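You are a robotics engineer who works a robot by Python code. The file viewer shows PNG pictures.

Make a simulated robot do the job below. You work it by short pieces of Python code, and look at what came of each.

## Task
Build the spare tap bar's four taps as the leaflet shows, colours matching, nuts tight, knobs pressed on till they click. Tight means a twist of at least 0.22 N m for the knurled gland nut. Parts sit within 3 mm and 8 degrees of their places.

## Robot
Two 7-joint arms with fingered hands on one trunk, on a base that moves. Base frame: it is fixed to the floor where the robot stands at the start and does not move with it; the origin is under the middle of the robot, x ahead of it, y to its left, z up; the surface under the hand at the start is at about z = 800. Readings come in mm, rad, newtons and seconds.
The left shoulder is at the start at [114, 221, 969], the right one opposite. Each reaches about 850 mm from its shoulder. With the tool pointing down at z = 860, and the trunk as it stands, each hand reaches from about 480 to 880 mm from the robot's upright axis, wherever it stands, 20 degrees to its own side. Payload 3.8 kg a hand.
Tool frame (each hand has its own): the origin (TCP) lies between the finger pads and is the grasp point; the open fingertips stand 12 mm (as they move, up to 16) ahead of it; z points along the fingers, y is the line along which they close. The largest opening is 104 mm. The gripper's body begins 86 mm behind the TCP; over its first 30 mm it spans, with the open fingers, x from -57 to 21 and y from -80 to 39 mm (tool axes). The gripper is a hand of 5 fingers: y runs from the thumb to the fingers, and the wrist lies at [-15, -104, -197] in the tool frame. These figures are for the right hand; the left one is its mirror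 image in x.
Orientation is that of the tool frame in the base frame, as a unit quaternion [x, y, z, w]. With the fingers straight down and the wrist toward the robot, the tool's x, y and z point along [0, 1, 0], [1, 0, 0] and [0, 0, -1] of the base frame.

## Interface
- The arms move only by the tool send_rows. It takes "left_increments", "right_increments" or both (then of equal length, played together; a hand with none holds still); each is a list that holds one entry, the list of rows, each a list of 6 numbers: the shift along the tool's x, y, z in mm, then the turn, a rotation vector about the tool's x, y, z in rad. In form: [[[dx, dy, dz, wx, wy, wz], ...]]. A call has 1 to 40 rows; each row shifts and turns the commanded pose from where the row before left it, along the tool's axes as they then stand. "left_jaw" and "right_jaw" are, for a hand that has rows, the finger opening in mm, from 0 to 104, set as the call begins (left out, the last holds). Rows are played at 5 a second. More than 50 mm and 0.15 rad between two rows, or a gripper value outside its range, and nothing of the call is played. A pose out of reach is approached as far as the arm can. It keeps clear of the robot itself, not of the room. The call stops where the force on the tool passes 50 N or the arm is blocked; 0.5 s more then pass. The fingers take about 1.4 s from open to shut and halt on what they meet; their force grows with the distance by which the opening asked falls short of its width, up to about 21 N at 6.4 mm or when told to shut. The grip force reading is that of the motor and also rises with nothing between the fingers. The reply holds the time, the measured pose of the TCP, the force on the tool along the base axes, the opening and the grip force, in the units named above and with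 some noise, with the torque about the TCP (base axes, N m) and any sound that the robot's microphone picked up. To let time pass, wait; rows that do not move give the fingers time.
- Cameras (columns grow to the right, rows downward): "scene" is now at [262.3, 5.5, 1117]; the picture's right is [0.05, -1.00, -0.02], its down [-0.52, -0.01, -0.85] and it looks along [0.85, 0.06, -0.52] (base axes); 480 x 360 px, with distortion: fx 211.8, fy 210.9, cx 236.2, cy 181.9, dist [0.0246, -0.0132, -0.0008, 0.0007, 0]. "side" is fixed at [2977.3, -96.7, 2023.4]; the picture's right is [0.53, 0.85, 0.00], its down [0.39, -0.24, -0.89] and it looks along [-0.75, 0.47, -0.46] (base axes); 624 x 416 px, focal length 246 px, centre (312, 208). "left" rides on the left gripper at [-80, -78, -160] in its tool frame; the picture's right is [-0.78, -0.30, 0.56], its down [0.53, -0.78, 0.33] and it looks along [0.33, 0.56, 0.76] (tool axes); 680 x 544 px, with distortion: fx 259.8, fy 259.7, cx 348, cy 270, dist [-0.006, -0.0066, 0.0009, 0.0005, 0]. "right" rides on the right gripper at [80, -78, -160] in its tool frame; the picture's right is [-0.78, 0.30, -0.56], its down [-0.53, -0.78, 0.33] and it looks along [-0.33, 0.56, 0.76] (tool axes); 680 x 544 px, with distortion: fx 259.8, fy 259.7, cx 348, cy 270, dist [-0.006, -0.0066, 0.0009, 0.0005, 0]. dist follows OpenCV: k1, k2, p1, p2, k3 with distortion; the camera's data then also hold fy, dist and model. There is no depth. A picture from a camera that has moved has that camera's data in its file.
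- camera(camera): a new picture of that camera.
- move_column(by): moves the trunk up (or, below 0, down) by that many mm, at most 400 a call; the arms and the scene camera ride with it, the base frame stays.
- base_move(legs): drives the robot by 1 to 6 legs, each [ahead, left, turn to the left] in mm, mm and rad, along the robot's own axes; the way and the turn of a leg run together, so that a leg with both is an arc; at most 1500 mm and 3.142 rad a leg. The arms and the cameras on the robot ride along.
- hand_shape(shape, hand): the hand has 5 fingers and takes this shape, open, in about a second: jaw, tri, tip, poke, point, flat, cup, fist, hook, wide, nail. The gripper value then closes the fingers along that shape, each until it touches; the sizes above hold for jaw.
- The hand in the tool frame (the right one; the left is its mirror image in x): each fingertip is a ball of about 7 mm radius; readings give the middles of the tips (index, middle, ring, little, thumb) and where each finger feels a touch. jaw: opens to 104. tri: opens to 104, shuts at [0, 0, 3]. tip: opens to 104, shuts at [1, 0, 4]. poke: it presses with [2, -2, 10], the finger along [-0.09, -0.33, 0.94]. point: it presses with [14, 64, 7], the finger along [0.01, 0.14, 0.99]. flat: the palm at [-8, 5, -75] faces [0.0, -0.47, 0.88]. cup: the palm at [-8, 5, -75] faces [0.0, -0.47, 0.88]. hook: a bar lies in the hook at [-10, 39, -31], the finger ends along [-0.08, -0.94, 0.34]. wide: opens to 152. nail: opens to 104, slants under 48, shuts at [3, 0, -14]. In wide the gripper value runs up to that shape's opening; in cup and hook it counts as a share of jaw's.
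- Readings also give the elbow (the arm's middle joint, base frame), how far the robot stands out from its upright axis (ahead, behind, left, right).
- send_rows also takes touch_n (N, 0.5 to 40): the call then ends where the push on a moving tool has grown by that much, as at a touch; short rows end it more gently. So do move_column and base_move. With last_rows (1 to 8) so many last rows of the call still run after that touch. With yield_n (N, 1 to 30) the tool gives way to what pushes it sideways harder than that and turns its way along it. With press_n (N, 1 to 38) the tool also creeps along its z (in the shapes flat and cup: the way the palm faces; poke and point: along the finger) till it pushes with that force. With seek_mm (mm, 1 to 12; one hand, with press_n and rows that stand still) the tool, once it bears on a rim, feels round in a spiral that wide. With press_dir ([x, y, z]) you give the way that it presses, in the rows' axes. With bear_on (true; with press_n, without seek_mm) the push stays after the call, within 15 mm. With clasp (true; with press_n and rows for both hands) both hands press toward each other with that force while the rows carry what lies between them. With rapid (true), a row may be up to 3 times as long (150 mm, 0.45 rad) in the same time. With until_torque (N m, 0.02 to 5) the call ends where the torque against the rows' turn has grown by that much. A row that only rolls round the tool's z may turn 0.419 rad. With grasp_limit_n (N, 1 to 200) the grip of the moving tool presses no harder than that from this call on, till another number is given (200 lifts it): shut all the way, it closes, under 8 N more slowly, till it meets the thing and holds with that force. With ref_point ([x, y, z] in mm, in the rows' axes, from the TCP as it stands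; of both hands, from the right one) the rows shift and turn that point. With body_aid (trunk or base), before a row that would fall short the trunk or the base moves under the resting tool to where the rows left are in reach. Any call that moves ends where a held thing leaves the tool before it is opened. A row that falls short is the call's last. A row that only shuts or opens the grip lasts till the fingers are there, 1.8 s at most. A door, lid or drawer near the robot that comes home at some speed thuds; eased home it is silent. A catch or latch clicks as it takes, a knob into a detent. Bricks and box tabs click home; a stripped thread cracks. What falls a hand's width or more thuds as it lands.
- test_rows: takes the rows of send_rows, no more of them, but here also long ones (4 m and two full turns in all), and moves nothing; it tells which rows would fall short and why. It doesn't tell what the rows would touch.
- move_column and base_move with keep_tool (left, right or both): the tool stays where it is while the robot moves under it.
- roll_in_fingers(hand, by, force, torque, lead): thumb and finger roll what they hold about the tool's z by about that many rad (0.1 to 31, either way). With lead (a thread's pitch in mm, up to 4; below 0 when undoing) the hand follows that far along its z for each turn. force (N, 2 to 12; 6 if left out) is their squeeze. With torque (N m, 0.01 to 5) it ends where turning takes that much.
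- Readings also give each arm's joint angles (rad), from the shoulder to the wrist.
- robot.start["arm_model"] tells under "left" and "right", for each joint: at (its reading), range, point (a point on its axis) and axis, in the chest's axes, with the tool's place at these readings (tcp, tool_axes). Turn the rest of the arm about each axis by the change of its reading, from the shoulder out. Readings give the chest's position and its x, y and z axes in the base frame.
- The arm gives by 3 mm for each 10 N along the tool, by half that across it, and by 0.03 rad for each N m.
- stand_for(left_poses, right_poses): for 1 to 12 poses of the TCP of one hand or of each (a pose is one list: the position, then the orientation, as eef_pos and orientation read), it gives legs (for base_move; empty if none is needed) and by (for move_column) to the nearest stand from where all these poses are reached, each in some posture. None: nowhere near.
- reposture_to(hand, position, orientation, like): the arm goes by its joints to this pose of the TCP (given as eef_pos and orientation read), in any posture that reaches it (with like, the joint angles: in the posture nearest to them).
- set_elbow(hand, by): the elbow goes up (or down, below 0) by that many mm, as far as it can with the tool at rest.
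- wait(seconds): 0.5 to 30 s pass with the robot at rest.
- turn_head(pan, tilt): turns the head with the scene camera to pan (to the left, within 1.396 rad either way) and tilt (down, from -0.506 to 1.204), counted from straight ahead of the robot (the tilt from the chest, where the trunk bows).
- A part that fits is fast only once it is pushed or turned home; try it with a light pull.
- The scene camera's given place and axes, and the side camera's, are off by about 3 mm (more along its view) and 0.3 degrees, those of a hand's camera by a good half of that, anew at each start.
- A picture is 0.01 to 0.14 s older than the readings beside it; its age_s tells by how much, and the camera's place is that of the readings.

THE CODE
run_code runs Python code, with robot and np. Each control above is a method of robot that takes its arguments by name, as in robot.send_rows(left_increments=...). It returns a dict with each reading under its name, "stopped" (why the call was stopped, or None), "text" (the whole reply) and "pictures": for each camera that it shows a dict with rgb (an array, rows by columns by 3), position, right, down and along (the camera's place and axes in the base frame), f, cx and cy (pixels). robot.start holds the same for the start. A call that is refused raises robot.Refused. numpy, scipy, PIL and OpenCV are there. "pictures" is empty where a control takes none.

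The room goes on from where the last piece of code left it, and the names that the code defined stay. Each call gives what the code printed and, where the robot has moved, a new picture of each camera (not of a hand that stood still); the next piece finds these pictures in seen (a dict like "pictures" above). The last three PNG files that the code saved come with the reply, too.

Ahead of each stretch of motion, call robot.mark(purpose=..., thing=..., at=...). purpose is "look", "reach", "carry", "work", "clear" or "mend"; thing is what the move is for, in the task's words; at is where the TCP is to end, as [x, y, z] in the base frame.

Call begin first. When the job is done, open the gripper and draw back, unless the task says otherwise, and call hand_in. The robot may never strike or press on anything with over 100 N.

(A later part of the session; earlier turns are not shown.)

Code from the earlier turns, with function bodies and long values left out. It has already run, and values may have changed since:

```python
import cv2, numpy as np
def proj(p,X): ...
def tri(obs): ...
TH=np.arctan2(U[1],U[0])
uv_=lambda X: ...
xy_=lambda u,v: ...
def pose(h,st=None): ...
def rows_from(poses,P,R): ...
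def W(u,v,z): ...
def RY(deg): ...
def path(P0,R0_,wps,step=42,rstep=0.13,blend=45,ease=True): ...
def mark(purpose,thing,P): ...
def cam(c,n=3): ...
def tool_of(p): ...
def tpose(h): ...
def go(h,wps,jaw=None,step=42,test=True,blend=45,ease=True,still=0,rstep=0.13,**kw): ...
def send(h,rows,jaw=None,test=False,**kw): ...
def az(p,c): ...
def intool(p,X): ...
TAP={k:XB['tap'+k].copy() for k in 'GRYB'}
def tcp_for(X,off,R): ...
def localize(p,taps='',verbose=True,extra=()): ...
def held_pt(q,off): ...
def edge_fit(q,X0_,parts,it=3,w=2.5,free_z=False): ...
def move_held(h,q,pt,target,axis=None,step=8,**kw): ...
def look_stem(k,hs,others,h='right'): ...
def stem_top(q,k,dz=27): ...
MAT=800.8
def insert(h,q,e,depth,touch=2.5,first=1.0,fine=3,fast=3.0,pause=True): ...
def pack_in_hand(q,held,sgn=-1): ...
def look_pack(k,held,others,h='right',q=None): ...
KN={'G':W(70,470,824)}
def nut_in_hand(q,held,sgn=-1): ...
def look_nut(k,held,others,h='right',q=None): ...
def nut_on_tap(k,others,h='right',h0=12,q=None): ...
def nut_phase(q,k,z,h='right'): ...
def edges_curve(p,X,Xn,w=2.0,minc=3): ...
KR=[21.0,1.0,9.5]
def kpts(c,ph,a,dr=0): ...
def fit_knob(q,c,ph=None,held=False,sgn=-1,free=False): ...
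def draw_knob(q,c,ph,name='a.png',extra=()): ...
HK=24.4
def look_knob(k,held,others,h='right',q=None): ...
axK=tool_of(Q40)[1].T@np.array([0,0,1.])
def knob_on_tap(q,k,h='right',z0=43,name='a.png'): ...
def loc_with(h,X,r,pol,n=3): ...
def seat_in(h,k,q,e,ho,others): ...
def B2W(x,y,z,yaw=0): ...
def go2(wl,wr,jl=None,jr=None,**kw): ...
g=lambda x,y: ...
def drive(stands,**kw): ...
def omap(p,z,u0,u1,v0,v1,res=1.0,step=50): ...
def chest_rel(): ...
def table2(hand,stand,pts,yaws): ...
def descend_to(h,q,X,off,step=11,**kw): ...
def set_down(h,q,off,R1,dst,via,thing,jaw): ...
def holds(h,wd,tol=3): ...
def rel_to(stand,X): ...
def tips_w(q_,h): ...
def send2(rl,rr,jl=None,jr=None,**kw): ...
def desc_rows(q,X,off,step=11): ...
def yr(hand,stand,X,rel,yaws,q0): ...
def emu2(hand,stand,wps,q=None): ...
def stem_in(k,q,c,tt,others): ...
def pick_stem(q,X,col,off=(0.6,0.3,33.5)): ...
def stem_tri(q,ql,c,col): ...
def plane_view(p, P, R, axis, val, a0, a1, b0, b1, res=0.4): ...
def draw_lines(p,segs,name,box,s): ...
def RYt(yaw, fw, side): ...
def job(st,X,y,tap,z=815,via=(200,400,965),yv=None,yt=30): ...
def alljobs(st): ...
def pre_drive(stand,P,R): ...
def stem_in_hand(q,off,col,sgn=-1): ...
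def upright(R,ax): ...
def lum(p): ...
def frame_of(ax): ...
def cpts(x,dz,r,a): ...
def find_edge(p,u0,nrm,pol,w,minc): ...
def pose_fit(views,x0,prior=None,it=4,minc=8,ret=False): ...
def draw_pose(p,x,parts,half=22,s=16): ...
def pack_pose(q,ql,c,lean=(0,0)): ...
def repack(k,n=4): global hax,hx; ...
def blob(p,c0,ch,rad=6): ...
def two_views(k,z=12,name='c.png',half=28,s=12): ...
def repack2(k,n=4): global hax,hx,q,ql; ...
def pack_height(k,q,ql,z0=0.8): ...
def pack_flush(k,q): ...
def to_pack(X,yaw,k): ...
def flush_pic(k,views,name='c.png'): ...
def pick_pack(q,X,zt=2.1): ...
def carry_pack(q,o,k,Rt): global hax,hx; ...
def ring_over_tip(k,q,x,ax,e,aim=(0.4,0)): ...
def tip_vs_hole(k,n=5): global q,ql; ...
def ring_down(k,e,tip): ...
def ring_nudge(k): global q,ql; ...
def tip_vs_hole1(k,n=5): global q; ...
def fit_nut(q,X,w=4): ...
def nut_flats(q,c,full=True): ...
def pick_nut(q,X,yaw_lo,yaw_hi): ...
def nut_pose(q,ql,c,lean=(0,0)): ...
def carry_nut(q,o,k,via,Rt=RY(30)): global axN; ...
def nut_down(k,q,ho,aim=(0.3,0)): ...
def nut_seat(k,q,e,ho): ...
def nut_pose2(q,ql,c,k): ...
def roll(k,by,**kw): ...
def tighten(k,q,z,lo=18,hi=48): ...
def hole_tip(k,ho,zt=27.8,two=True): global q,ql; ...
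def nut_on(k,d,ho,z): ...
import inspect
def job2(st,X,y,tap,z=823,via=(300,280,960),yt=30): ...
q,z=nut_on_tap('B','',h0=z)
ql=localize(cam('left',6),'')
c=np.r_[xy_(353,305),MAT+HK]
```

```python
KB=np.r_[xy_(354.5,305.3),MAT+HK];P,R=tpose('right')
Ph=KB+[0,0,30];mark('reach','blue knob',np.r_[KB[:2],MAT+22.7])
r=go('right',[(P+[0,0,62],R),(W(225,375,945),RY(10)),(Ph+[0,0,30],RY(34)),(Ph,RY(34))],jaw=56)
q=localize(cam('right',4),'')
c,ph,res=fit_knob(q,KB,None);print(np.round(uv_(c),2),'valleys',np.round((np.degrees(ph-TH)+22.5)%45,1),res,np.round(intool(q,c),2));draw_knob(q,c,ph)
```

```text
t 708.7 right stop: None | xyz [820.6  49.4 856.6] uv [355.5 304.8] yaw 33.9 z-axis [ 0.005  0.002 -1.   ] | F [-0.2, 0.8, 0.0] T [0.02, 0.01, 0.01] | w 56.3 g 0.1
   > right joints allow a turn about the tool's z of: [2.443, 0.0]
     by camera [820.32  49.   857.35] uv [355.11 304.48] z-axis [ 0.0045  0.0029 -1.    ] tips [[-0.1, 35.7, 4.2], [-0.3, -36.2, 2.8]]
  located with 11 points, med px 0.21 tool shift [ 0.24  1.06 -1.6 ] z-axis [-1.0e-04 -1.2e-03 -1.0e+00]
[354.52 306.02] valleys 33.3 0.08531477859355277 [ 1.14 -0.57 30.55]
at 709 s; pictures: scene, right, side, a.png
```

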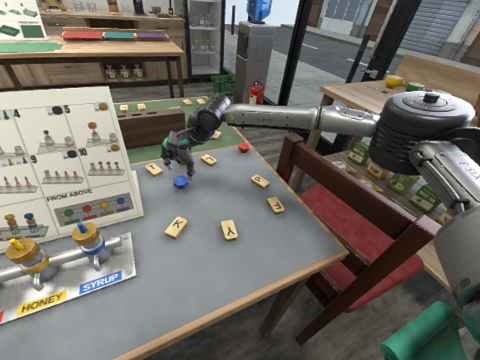

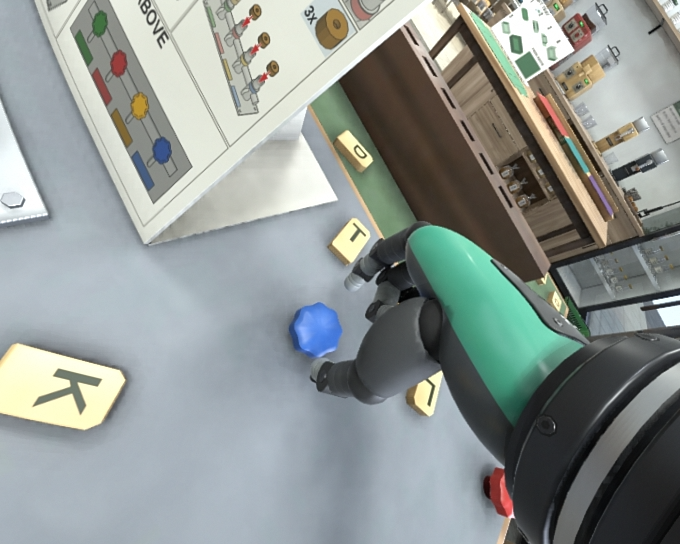

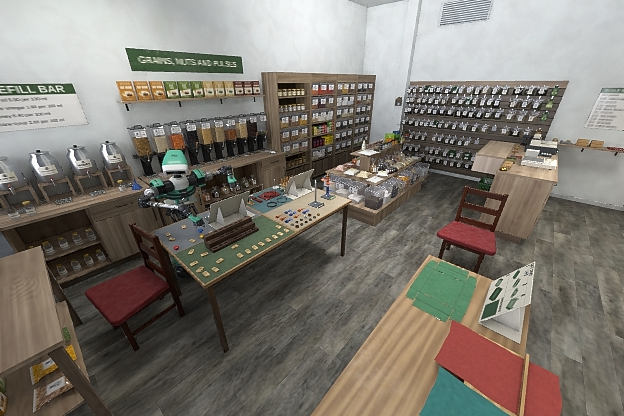

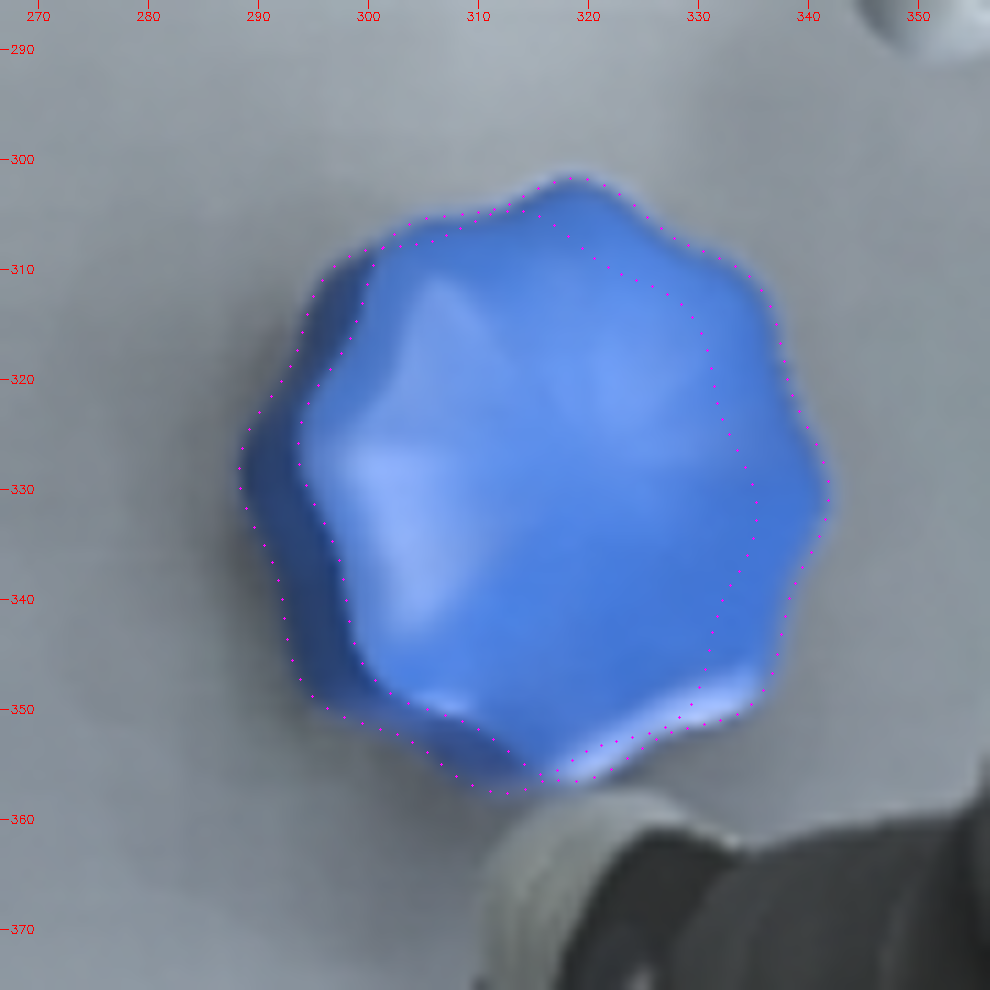

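```python
def pick_knob(q,c,ph,name):
    global axK
    P,R=tool_of(q);y0=np.degrees(np.arctan2(R[1,1],R[0,1])-TH);vy=(np.degrees(ph-TH)+22.5)%45
    y=min(vy+45*np.arange(-5,5),key=lambda a:abs(a-y0));R1=RY(y);tgt=tcp_for(c,[0,0.6,-1.7],R1);mark('reach',name,tgt)
    send('right',rows_from(path(P,R,[(tgt+[0,0,14],R1),(tgt,R1)],step=11,blend=5,ease=False),P,R),test=True)
    q=localize(cam('right',4),'',verbose=False);c,ph,res=fit_knob(q,c,ph,held=True);o=intool(q,c);print('  before grip',np.round(o,2),res)
    if abs(o[0])>2 or abs(o[1])>3 or abs(o[2]+1.7)>1.6: draw_knob(q,c,ph);print('off centre');return q,c,ph,None
    send('right',[[0]*6],jaw=0,grasp_limit_n=14)
    q=localize(cam('right',4),'',verbose=False);c,ph,res=fit_knob(q,c,ph,held=True);o=intool(q,c);print('  gripped',np.round(o,2),res,'valleys',np.round((np.degrees(ph-TH)+22.5)%45,1))
    axK=tool_of(q)[1].T@[0,0,1.];draw_knob(q,c,ph);return q,c,ph,o
q,c,ph,o=pick_knob(q,c,ph,'blue knob')
```

```text
t 709.7 right stop: None | xyz [817.9  49.1 822.9] uv [352.8 305.3] yaw 33.0 z-axis [ 0.001  0.002 -1.   ] | F [0.2, -0.2, -0.3] T [0.01, -0.02, 0.0] | w 56.3 g 0.1
   > right joints allow a turn about the tool's z of: [2.443, 0.0]
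     by camera [817.98  49.41 822.37] uv [352.99 305.54] z-axis [-1.3e-03 -6.0e-04 -1.0e+00] tips [[-0.1, 35.7, 4.2], [-0.3, -36.2, 2.8]]
  before grip [-0.66  0.87 -2.69] 0.093733484221029
t 711.4 right stop: None | xyz [817.6  48.7 822.9] uv [352.4 305. ] yaw 33.0 z-axis [ 0.  0. -1.] | F [0.1, 0.0, 0.4] T [0.04, -0.01, 0.04] | w 36.7 g 13.9
   > left_mean force: [-0.02, 0.05, 0.02]
   > right_mean force: [-0.04, 0.18, 0.07]
   > right_touch: [[-1.2, 19.8, 4.4], -, -, -, [0.2, -22.3, 3.2]]
   > right joints allow a turn about the tool's z of: [2.443, 0.0]
     by camera [817.77  48.98 822.42] uv [352.66 305.18] z-axis [-8.e-04 -1.e-03 -1.e+00] tips [[-0.5, 24.5, 3.9], [0.5, -27.0, 3.3]]
  gripped [-1.27 -0.16 -2.73] 0.1366558810162227 valleys 32.2
at 711 s; pictures: scene, right, side, a.png
```

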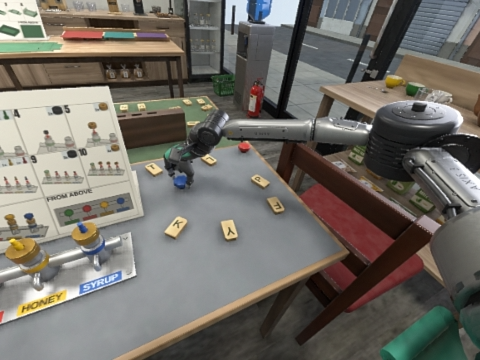

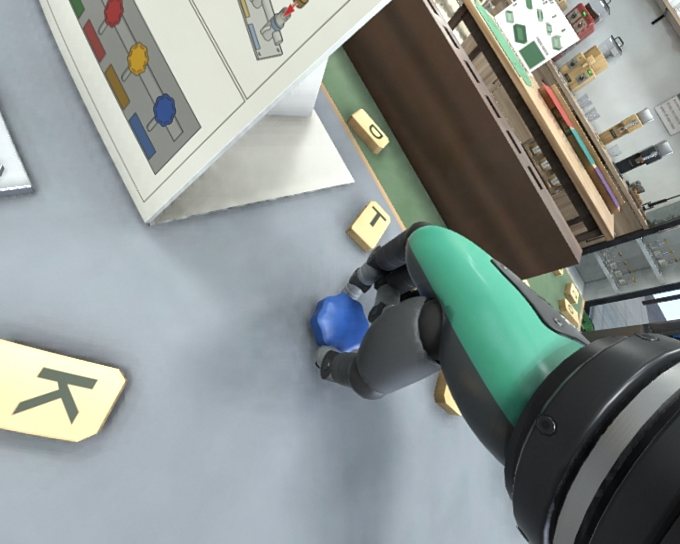

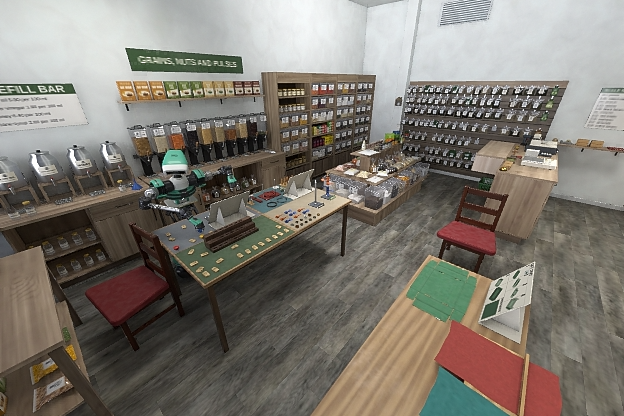

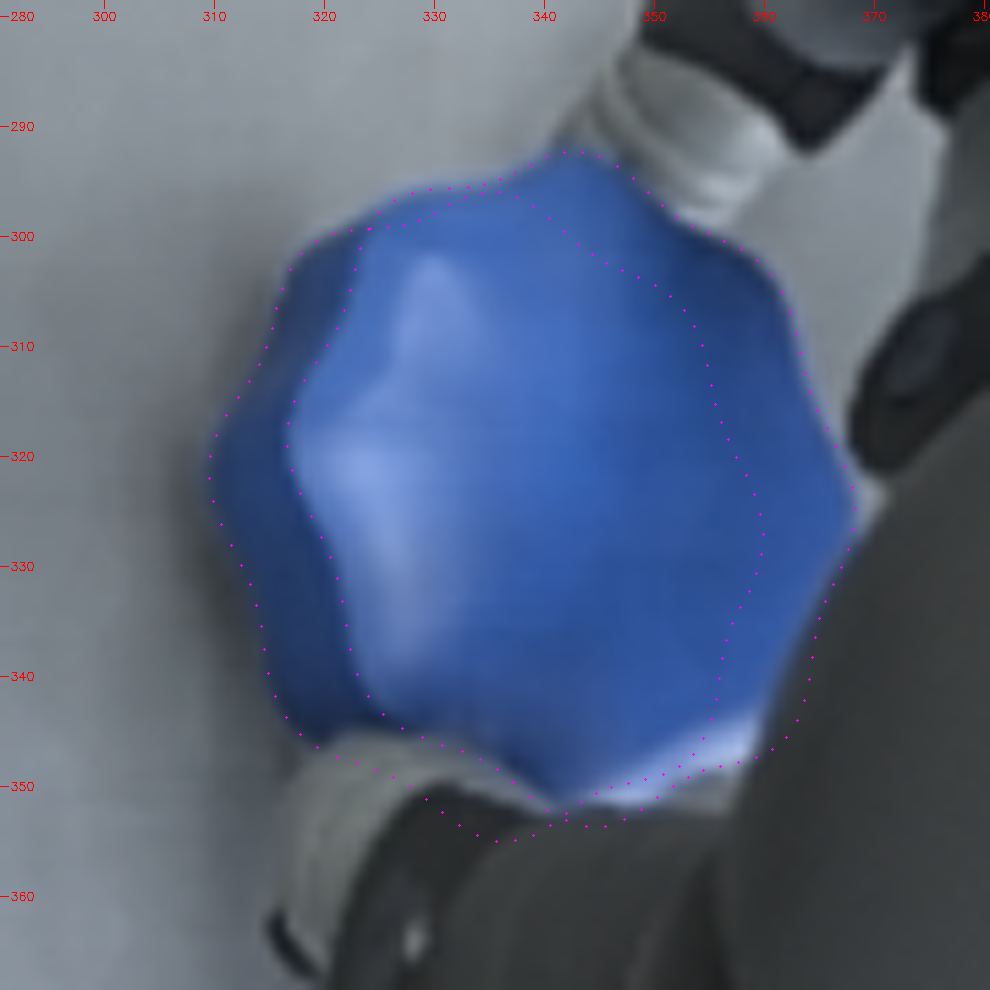

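```python
def knob2(k,q,ho,lv=True):
    P,R=tool_of(q);ph0=(np.arctan2(R[1,1],R[0,1])+np.pi/8)%(np.pi/4)
    c,ph,res=fit_knob(q,held_pt(q,ho),ph0,held=True)
    ql=localize(cam('left',6),'',verbose=False)
    for it in range(2):
        cl,phl,resl=fit_knob(ql,c,ph,sgn=1);X,er=tri([(q,proj(q,c)),(ql,proj(ql,cl))])
        c,ph,res=fit_knob(q,X,ph,held=True)
    print('  two views: underside - mouth',np.round(X-[0,0,HK]-TAP[k],2),'in tool',np.round(intool(q,X),2),'px',np.round(er,1).tolist(),'res %.2f %.2f'%(res,resl))
    draw_knob(ql,X,ph,'b.png',extra=[(TAP[k]+[0,0,27.5],3.4),(X-[0,0,HK],10)]);return X,ql
def carry_knob(q,o,k,via,Rt,name):
    P,R=tpose('right');Pg=tcp_for(TAP[k]+[0,0,33.5+HK],o,Rt);mark('carry',name,Pg)
    go('right',[(P+[0,0,55],R)]+via+[(Pg+[0,0,20],Rt),(Pg,Rt)])
    return look_knob(k,o,'')
q,e,ho=carry_knob(q,o,'B',[(W(215,375,955),RY(31))],RY(30),'blue knob')
X,ql=knob2('B',q,ho)
```

```text
t 714.1 right stop: None | xyz [612.4 204.3 945.9] uv [199.7 512.3] yaw 30.2 z-axis [-0.     0.004 -1.   ] | F [-1.0, -0.3, -0.5] T [0.01, 0.02, 0.04] | w 36.4 g 13.7
   > right_touch: [[-1.4, 20.3, 4.5], -, -, -, [-0.2, -22.3, 2.6]]
   > right joints allow a turn about the tool's z of: [2.269, -0.524]
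     by camera [612.48 203.53 944.59] uv [199.56 511.56] z-axis [-0.0012  0.0048 -1.    ] tips [[-0.5, 24.5, 3.9], [0.5, -27.0, 3.3]]
  in tool [-1.34  0.12 -2.73] res 0.15 | underside - mouth [ 1.02  0.34 35.07] axis [ 2.e-03 -8.e-04  1.e+00]
  two views: underside - mouth [ 0.72  0.32 35.03] in tool [-1.08 -0.11 -2.69] px [[-0.4, 0.1], [-0.2, -0.3]] res 0.16 0.22
at 714 s; pictures: scene, right, side, a.png, b.png
```

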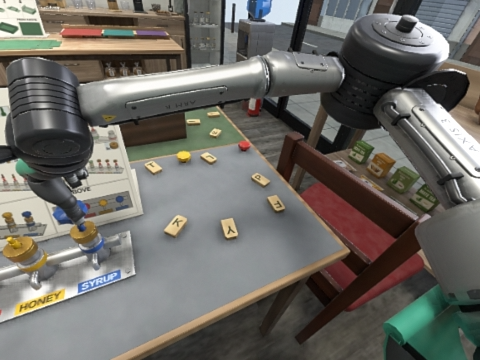

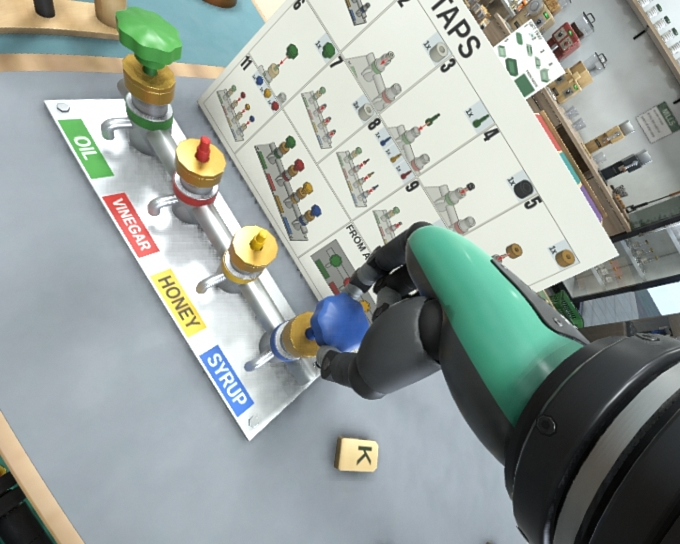

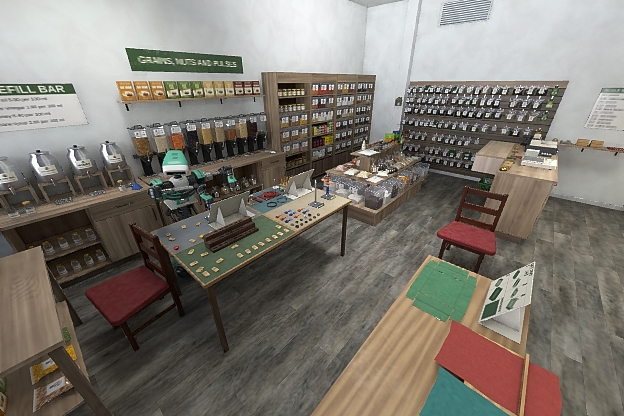

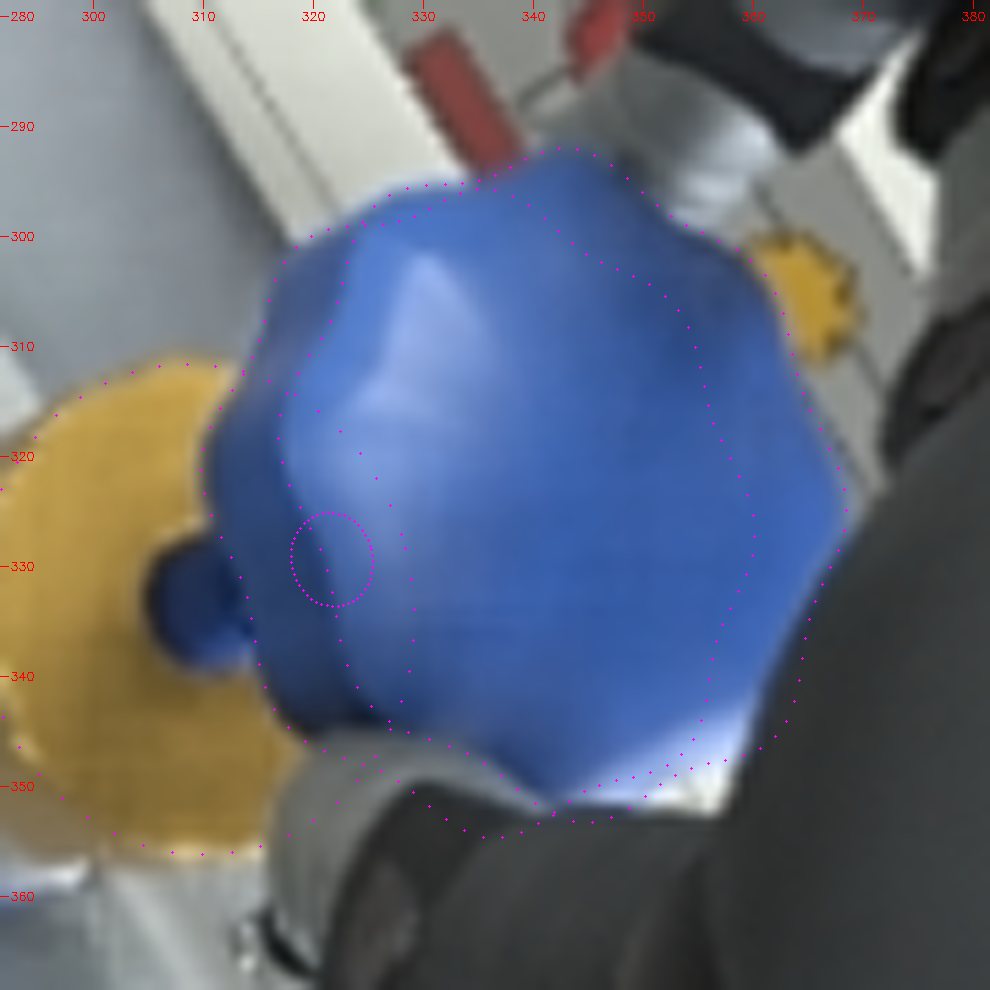

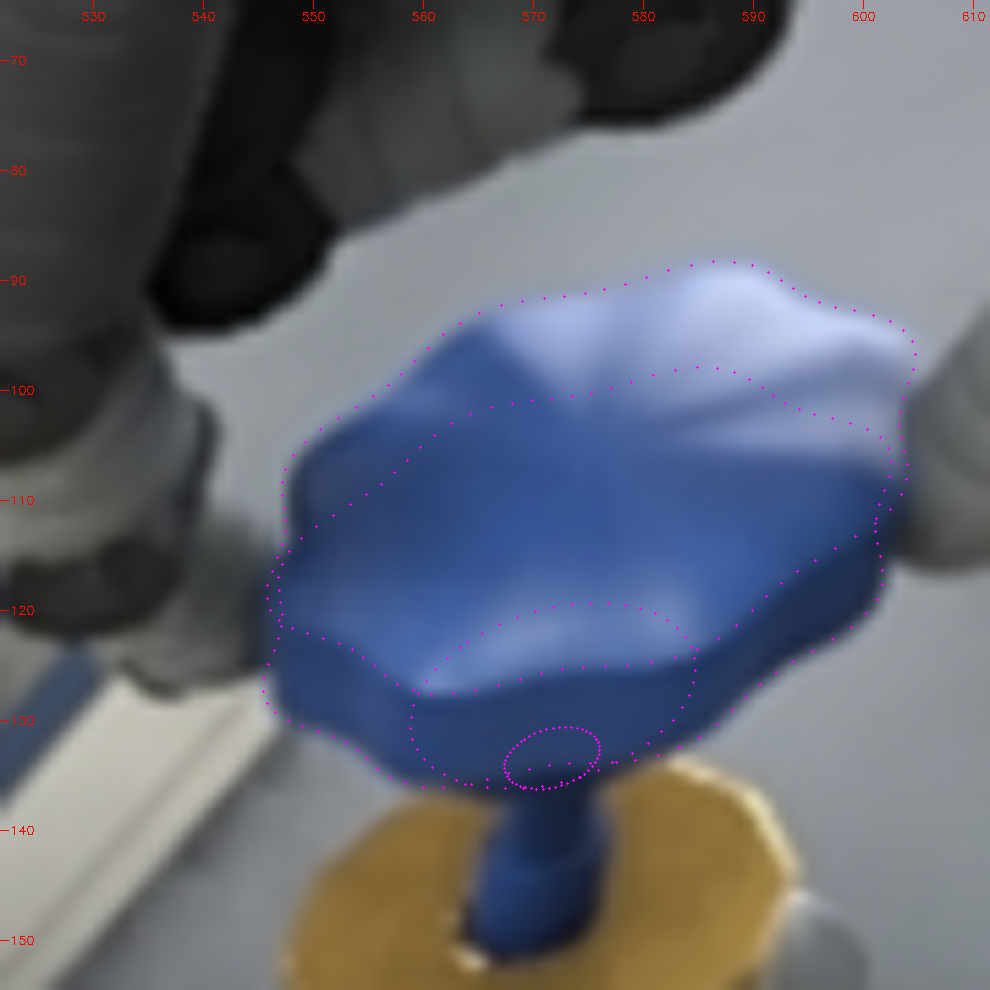

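```python
ho=intool(q,X);e=X-[0,0,HK]-TAP['B'];e[:2]*=0.8
mark('work','blue knob',tcp_for(TAP['B']+[0,0,18.5+HK],ho,tool_of(q)[1]))
r=insert('right',q,e-[0,0,27.5],16,first=1.5,fine=2,fast=1.5,touch=9)
q,e,ho=look_knob('B',ho,'')
X,ql=knob2('B',q,ho)
```

```text
t 717.9 right stop: stopped in row 16 (right hand): the force on the tool changed by as much as was asked; the commanded pose now lies on the row's line, as far along as the tool got | xyz [610.8 203.9 927.7] uv [198.1 512.4] yaw 30.2 z-axis [ 0.     0.006 -1.   ] | F [0.2, -1.1, 2.1] T [-0.02, 0.04, -0.02] | w 35.3 g 13.9
   > right_touch: [[-0.9, 19.9, 4.1], -, -, -, [-1.0, -21.8, 3.4]]
   > right joints allow a turn about the tool's z of: [2.269, -0.524]
   > heard: snap
   > stopped in row 16 (right hand): the force on the tool changed by as much as was asked; the commanded pose now lies on the row's line, as far along as the tool got
     by camera [609.21 203.29 928.05] uv [196.35 512.25] z-axis [ 0.0021  0.0056 -1.    ] tips [[-0.5, 24.5, 3.9], [-1.4, -27.7, 2.6]]
  in tool [-2.19 -0.07 -2.69] res 0.14 | underside - mouth [ 0.11 -0.13 18.39] axis [ 1.0e-04 -1.8e-03  1.0e+00]
  two views: underside - mouth [-0.18 -0.17 18.39] in tool [-1.97 -0.26 -2.7 ] px [[-0.3, 0.1], [-0.1, -0.2]] res 0.13 0.19
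at 718 s; pictures: scene, right, side, a.png, b.png
```

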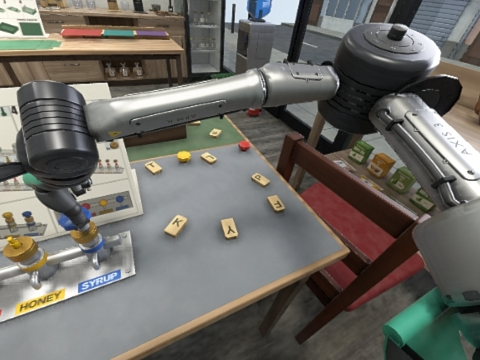

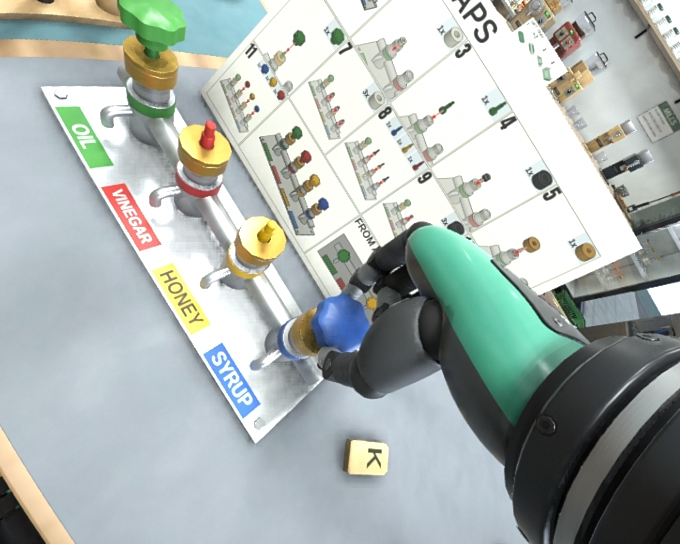

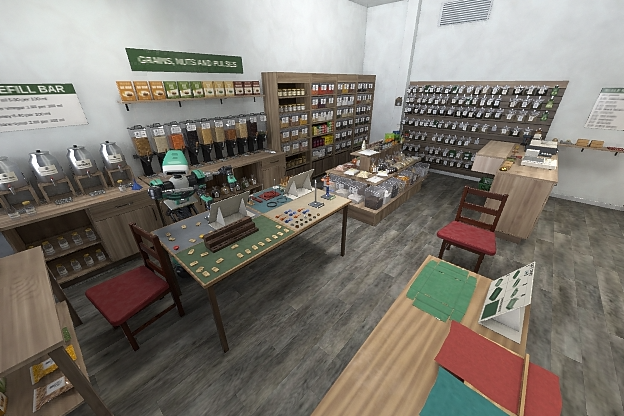

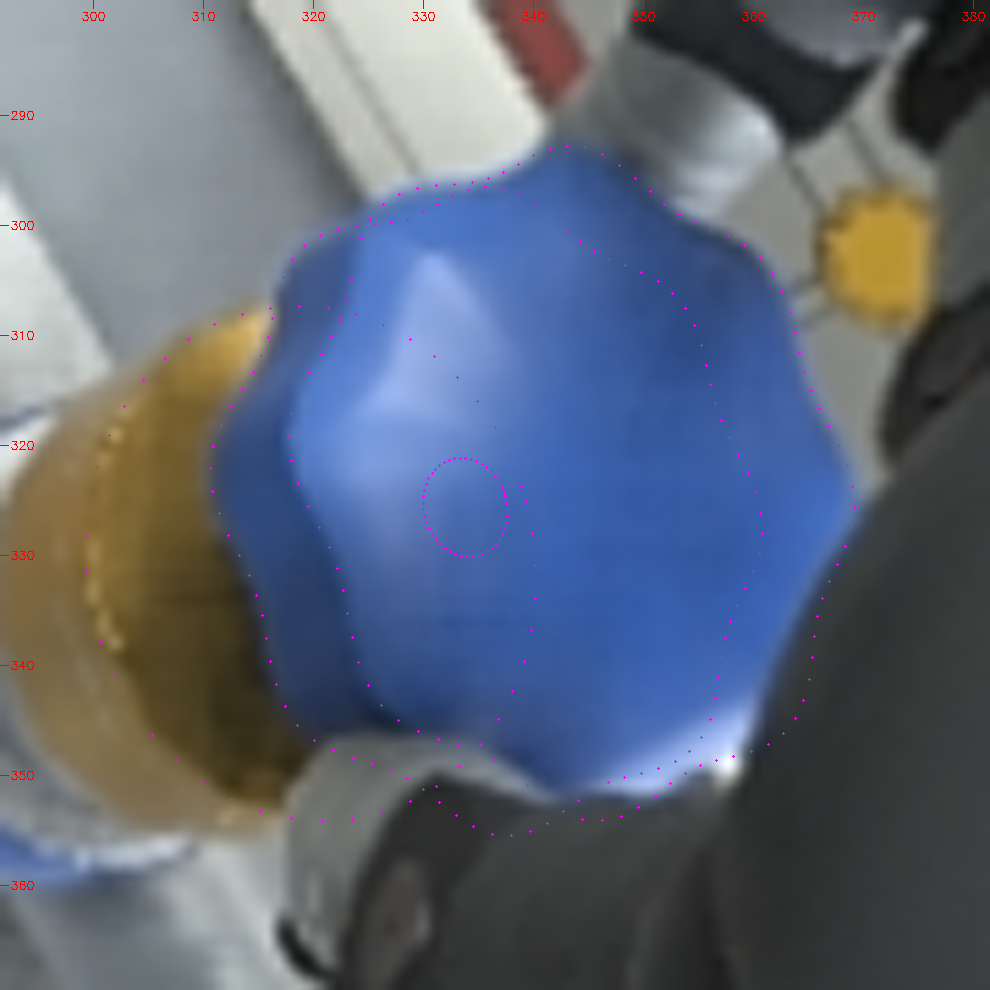

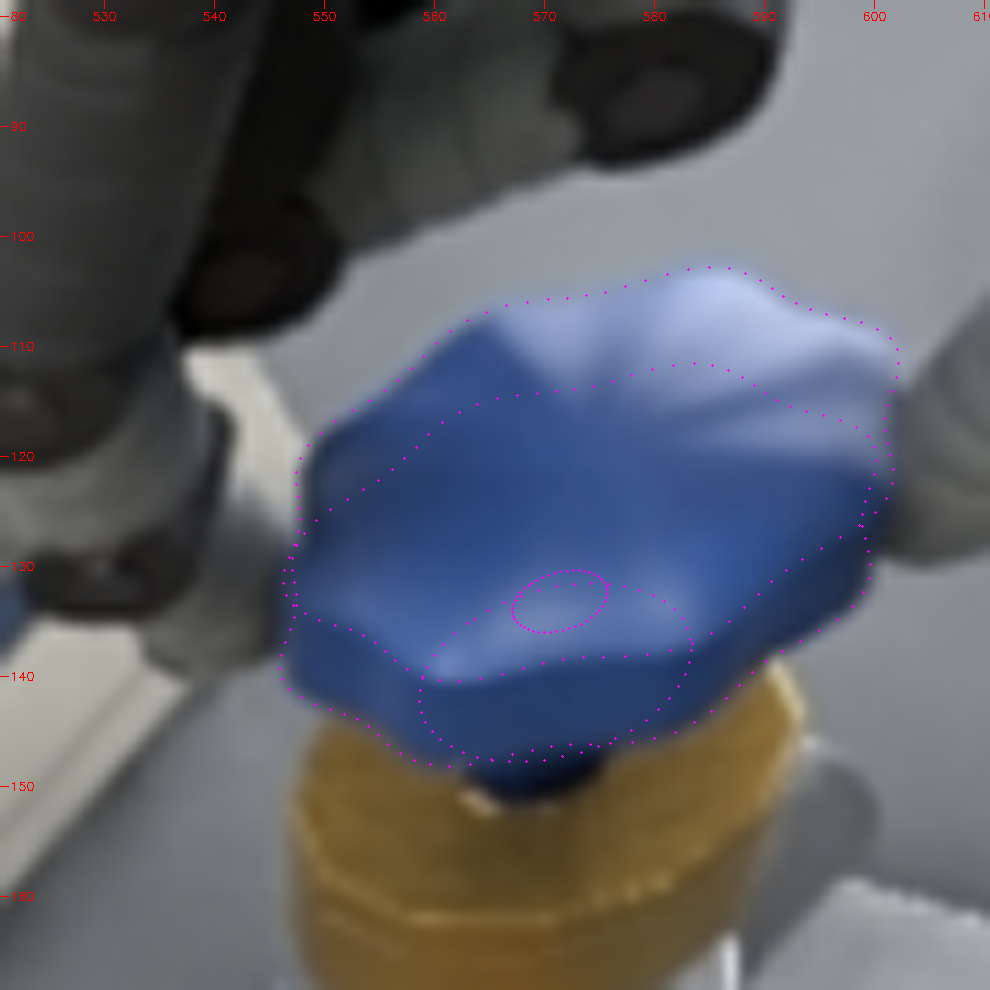

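```python
ho=intool(q,X)
mark('work','blue knob',pose('right')[0]+[0,0,2])
r=send('right',[[0,0,-0.5,0,0,0]]*6+[[0]*6]*3,touch_n=5)
q=localize(cam('right',4),'',verbose=False)
X,ql=knob2('B',q,ho)
```

```text
t 719.9 right stop: None | xyz [611.2 203.6 928.2] uv [198.4 512. ] yaw 30.4 z-axis [ 0.003  0.007 -1.   ] | F [-1.2, -0.6, -4.1] T [0.05, -0.01, 0.01] | w 35.6 g 13.7
   > left_mean force: [0.04, 0.26, 0.13]
   > right_mean force: [-0.7, -0.75, -3.83]
   > right_touch: [[-0.8, 19.9, 4.6], -, -, -, [-0.2, -21.8, 2.9]]
   > right joints allow a turn about the tool's z of: [2.269, -0.524]
     by camera [610.65 203.07 929.48] uv [197.67 511.63] z-axis [ 5.0e-04  5.4e-03 -1.0e+00] tips [[-0.5, 24.5, 3.9], [-1.4, -27.7, 2.6]]
  two views: underside - mouth [-0.16 -0.15 18.45] in tool [-1.45 -0.36 -2.23] px [[-0.3, 0.1], [-0.1, -0.2]] res 0.14 0.23
at 720 s; pictures: scene, side, b.png
```

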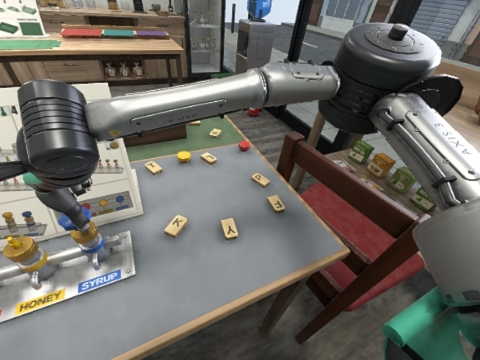

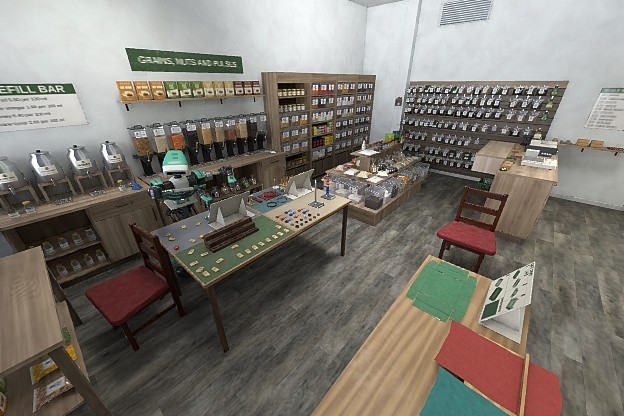

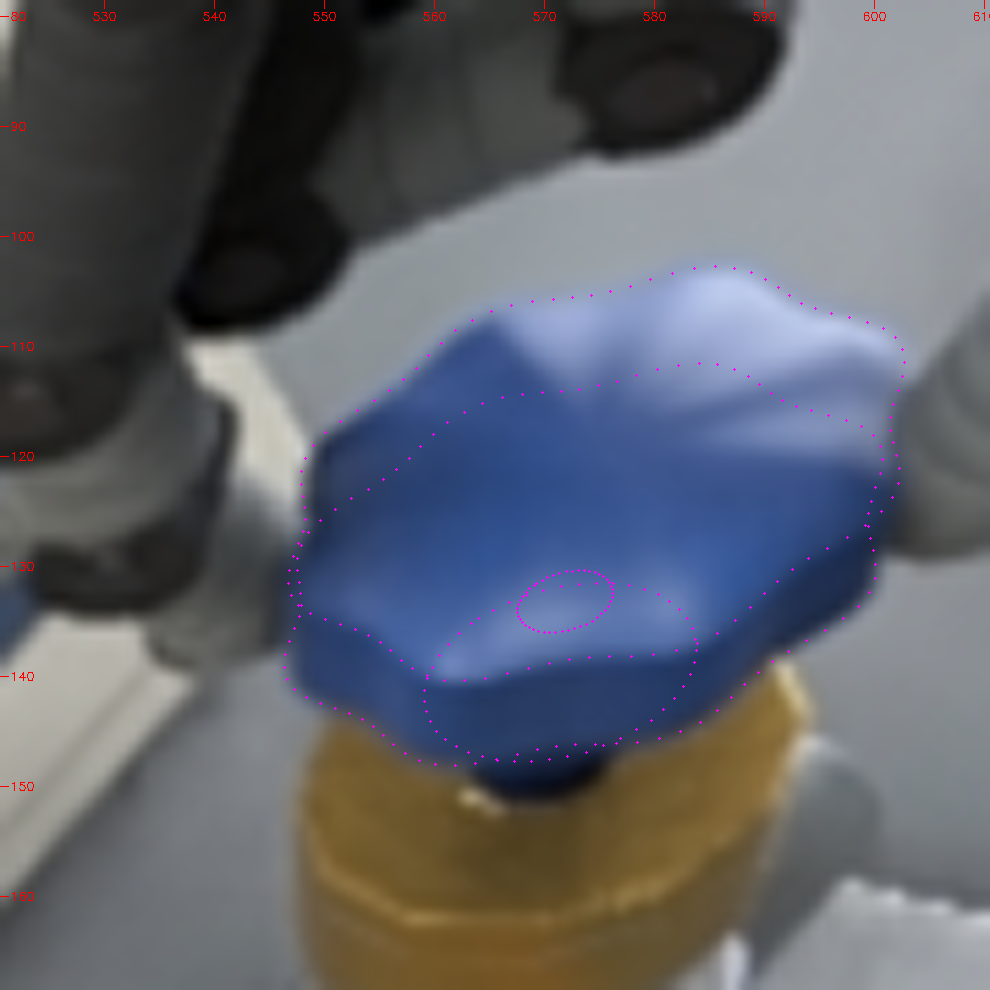

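```python
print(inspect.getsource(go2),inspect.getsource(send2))
P,R=tpose('right');Pl,Rl=tpose('left')
KY=KN['Y'].copy();Ph=KY+[0,0,30]
wr=[(P+[0,0,40],R),(W(240,350,955),RY(15)),(Ph+[0,0,32],RY(0)),(Ph,RY(0))]
wl=[(W(110,890,1030),RY(-8))]
for h,w in (('right',wr),('left',wl)):
    Pa,Ra=tpose(h);rows=rows_from(path(Pa,Ra,w),Pa,Ra);print(h,len(rows),robot.test_rows(**{h+'_increments':[rows]})['text'][:120])
print(np.degrees(np.arctan2(Rl[1,1],Rl[0,1])-TH))
```

```text
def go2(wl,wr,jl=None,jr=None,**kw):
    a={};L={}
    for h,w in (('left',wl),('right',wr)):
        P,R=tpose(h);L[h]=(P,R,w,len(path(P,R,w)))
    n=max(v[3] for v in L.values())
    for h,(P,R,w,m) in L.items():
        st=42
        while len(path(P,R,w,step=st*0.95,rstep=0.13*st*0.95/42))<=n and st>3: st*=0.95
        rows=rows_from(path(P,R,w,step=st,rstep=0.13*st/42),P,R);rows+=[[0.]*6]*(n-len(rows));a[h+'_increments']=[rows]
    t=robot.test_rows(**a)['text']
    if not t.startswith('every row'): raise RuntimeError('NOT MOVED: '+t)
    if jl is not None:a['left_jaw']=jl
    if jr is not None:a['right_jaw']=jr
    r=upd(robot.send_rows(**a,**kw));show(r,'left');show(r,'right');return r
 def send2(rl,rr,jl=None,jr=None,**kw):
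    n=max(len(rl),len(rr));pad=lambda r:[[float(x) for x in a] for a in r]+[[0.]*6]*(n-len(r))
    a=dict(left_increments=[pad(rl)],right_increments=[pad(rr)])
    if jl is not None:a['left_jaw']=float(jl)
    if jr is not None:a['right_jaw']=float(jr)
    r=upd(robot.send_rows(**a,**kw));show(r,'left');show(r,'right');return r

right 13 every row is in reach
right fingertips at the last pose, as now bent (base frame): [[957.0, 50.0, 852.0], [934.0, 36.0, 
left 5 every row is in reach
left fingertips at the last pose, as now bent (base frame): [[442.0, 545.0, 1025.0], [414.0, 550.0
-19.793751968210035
at 720 s; pictures: scene, side
```

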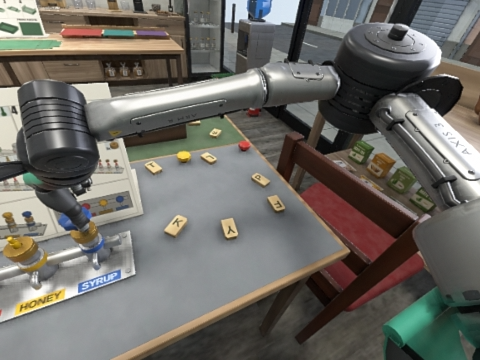

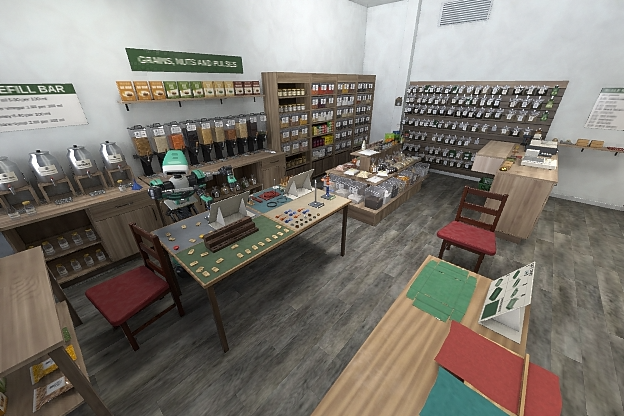

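```python
mark('clear','blue knob',P+[0,0,40])
send('right',[[0]*6],jaw=58)
q=localize(cam('right',4),'',verbose=False);X,ql=knob2('B',q,intool(q,TAP['B']+[0,0,18.4+HK]))
P,R=tpose('right');wr[0]=(P+[0,0,42],R)
mark('reach','yellow knob',np.r_[KY[:2],MAT+22.7])
r=go2([(W(110,890,1030),Rl)],wr)
q=localize(cam('right',4),'')
c,ph,res=fit_knob(q,KY,None);print(np.round(uv_(c),2),'valleys',np.round((np.degrees(ph-TH)+22.5)%45,1),res,np.round(intool(q,c),2));draw_knob(q,c,ph)
```

```text
t 721.5 right stop: None | xyz [610.9 204.  929.7] uv [198.2 512.5] yaw 30.1 z-axis [ 0.     0.006 -1.   ] | F [0.3, 0.4, 0.7] T [0.0, 0.01, -0.04] | w 57.4 g 0.0
   > left_mean force: [-0.17, 0.13, -0.12]
   > right_mean force: [-0.22, -0.16, -1.12]
   > right joints allow a turn about the tool's z of: [2.269, -0.524]
     by camera [609.95 204.63 931.71] uv [197.45 513.32] z-axis [-1.0e-04  6.8e-03 -1.0e+00] tips [[-0.5, 35.0, 4.1], [-0.1, -36.5, 2.7]]
  two views: underside - mouth [-0.14 -0.22 18.34] in tool [-1.65 -0.58 -0.84] px [[-0.3, 0.1], [-0.2, -0.2]] res 0.16 0.17
t 724.6 left stop: None | xyz [ 419.3  542.2 1028.5] uv [110.2 891.1] yaw -19.9 z-axis [-0.    -0.006 -1.   ] | F [0.8, -1.1, -0.8] T [-0.02, -0.03, -0.01] | w 32.3 g 0.1
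   > left joints allow a turn about the tool's z of: [1.222, -1.571]
   > right joints allow a turn about the tool's z of: [0.873, -0.349]
t 724.6 right stop: None | xyz [934.8  42.9 854.8] uv [463.2 266.2] yaw 0.1 z-axis [-0.002 -0.006 -1.   ] | F [-0.2, 1.2, -1.1] T [-0.01, 0.03, 0.04] | w 57.4 g 0.0
   > left joints allow a turn about the tool's z of: [1.222, -1.571]
   > right joints allow a turn about the tool's z of: [0.873, -0.349]
  located with 5 points, med px 0.12 tool shift [ 0.92 -0.6   0.24] z-axis [-0.0034 -0.0024 -1.    ]
[463.4  267.29] valleys 1.7 0.16775758959615378 [ 1.2   0.91 30.18]
at 725 s; pictures: scene, right, left, side, b.png, a.png
```

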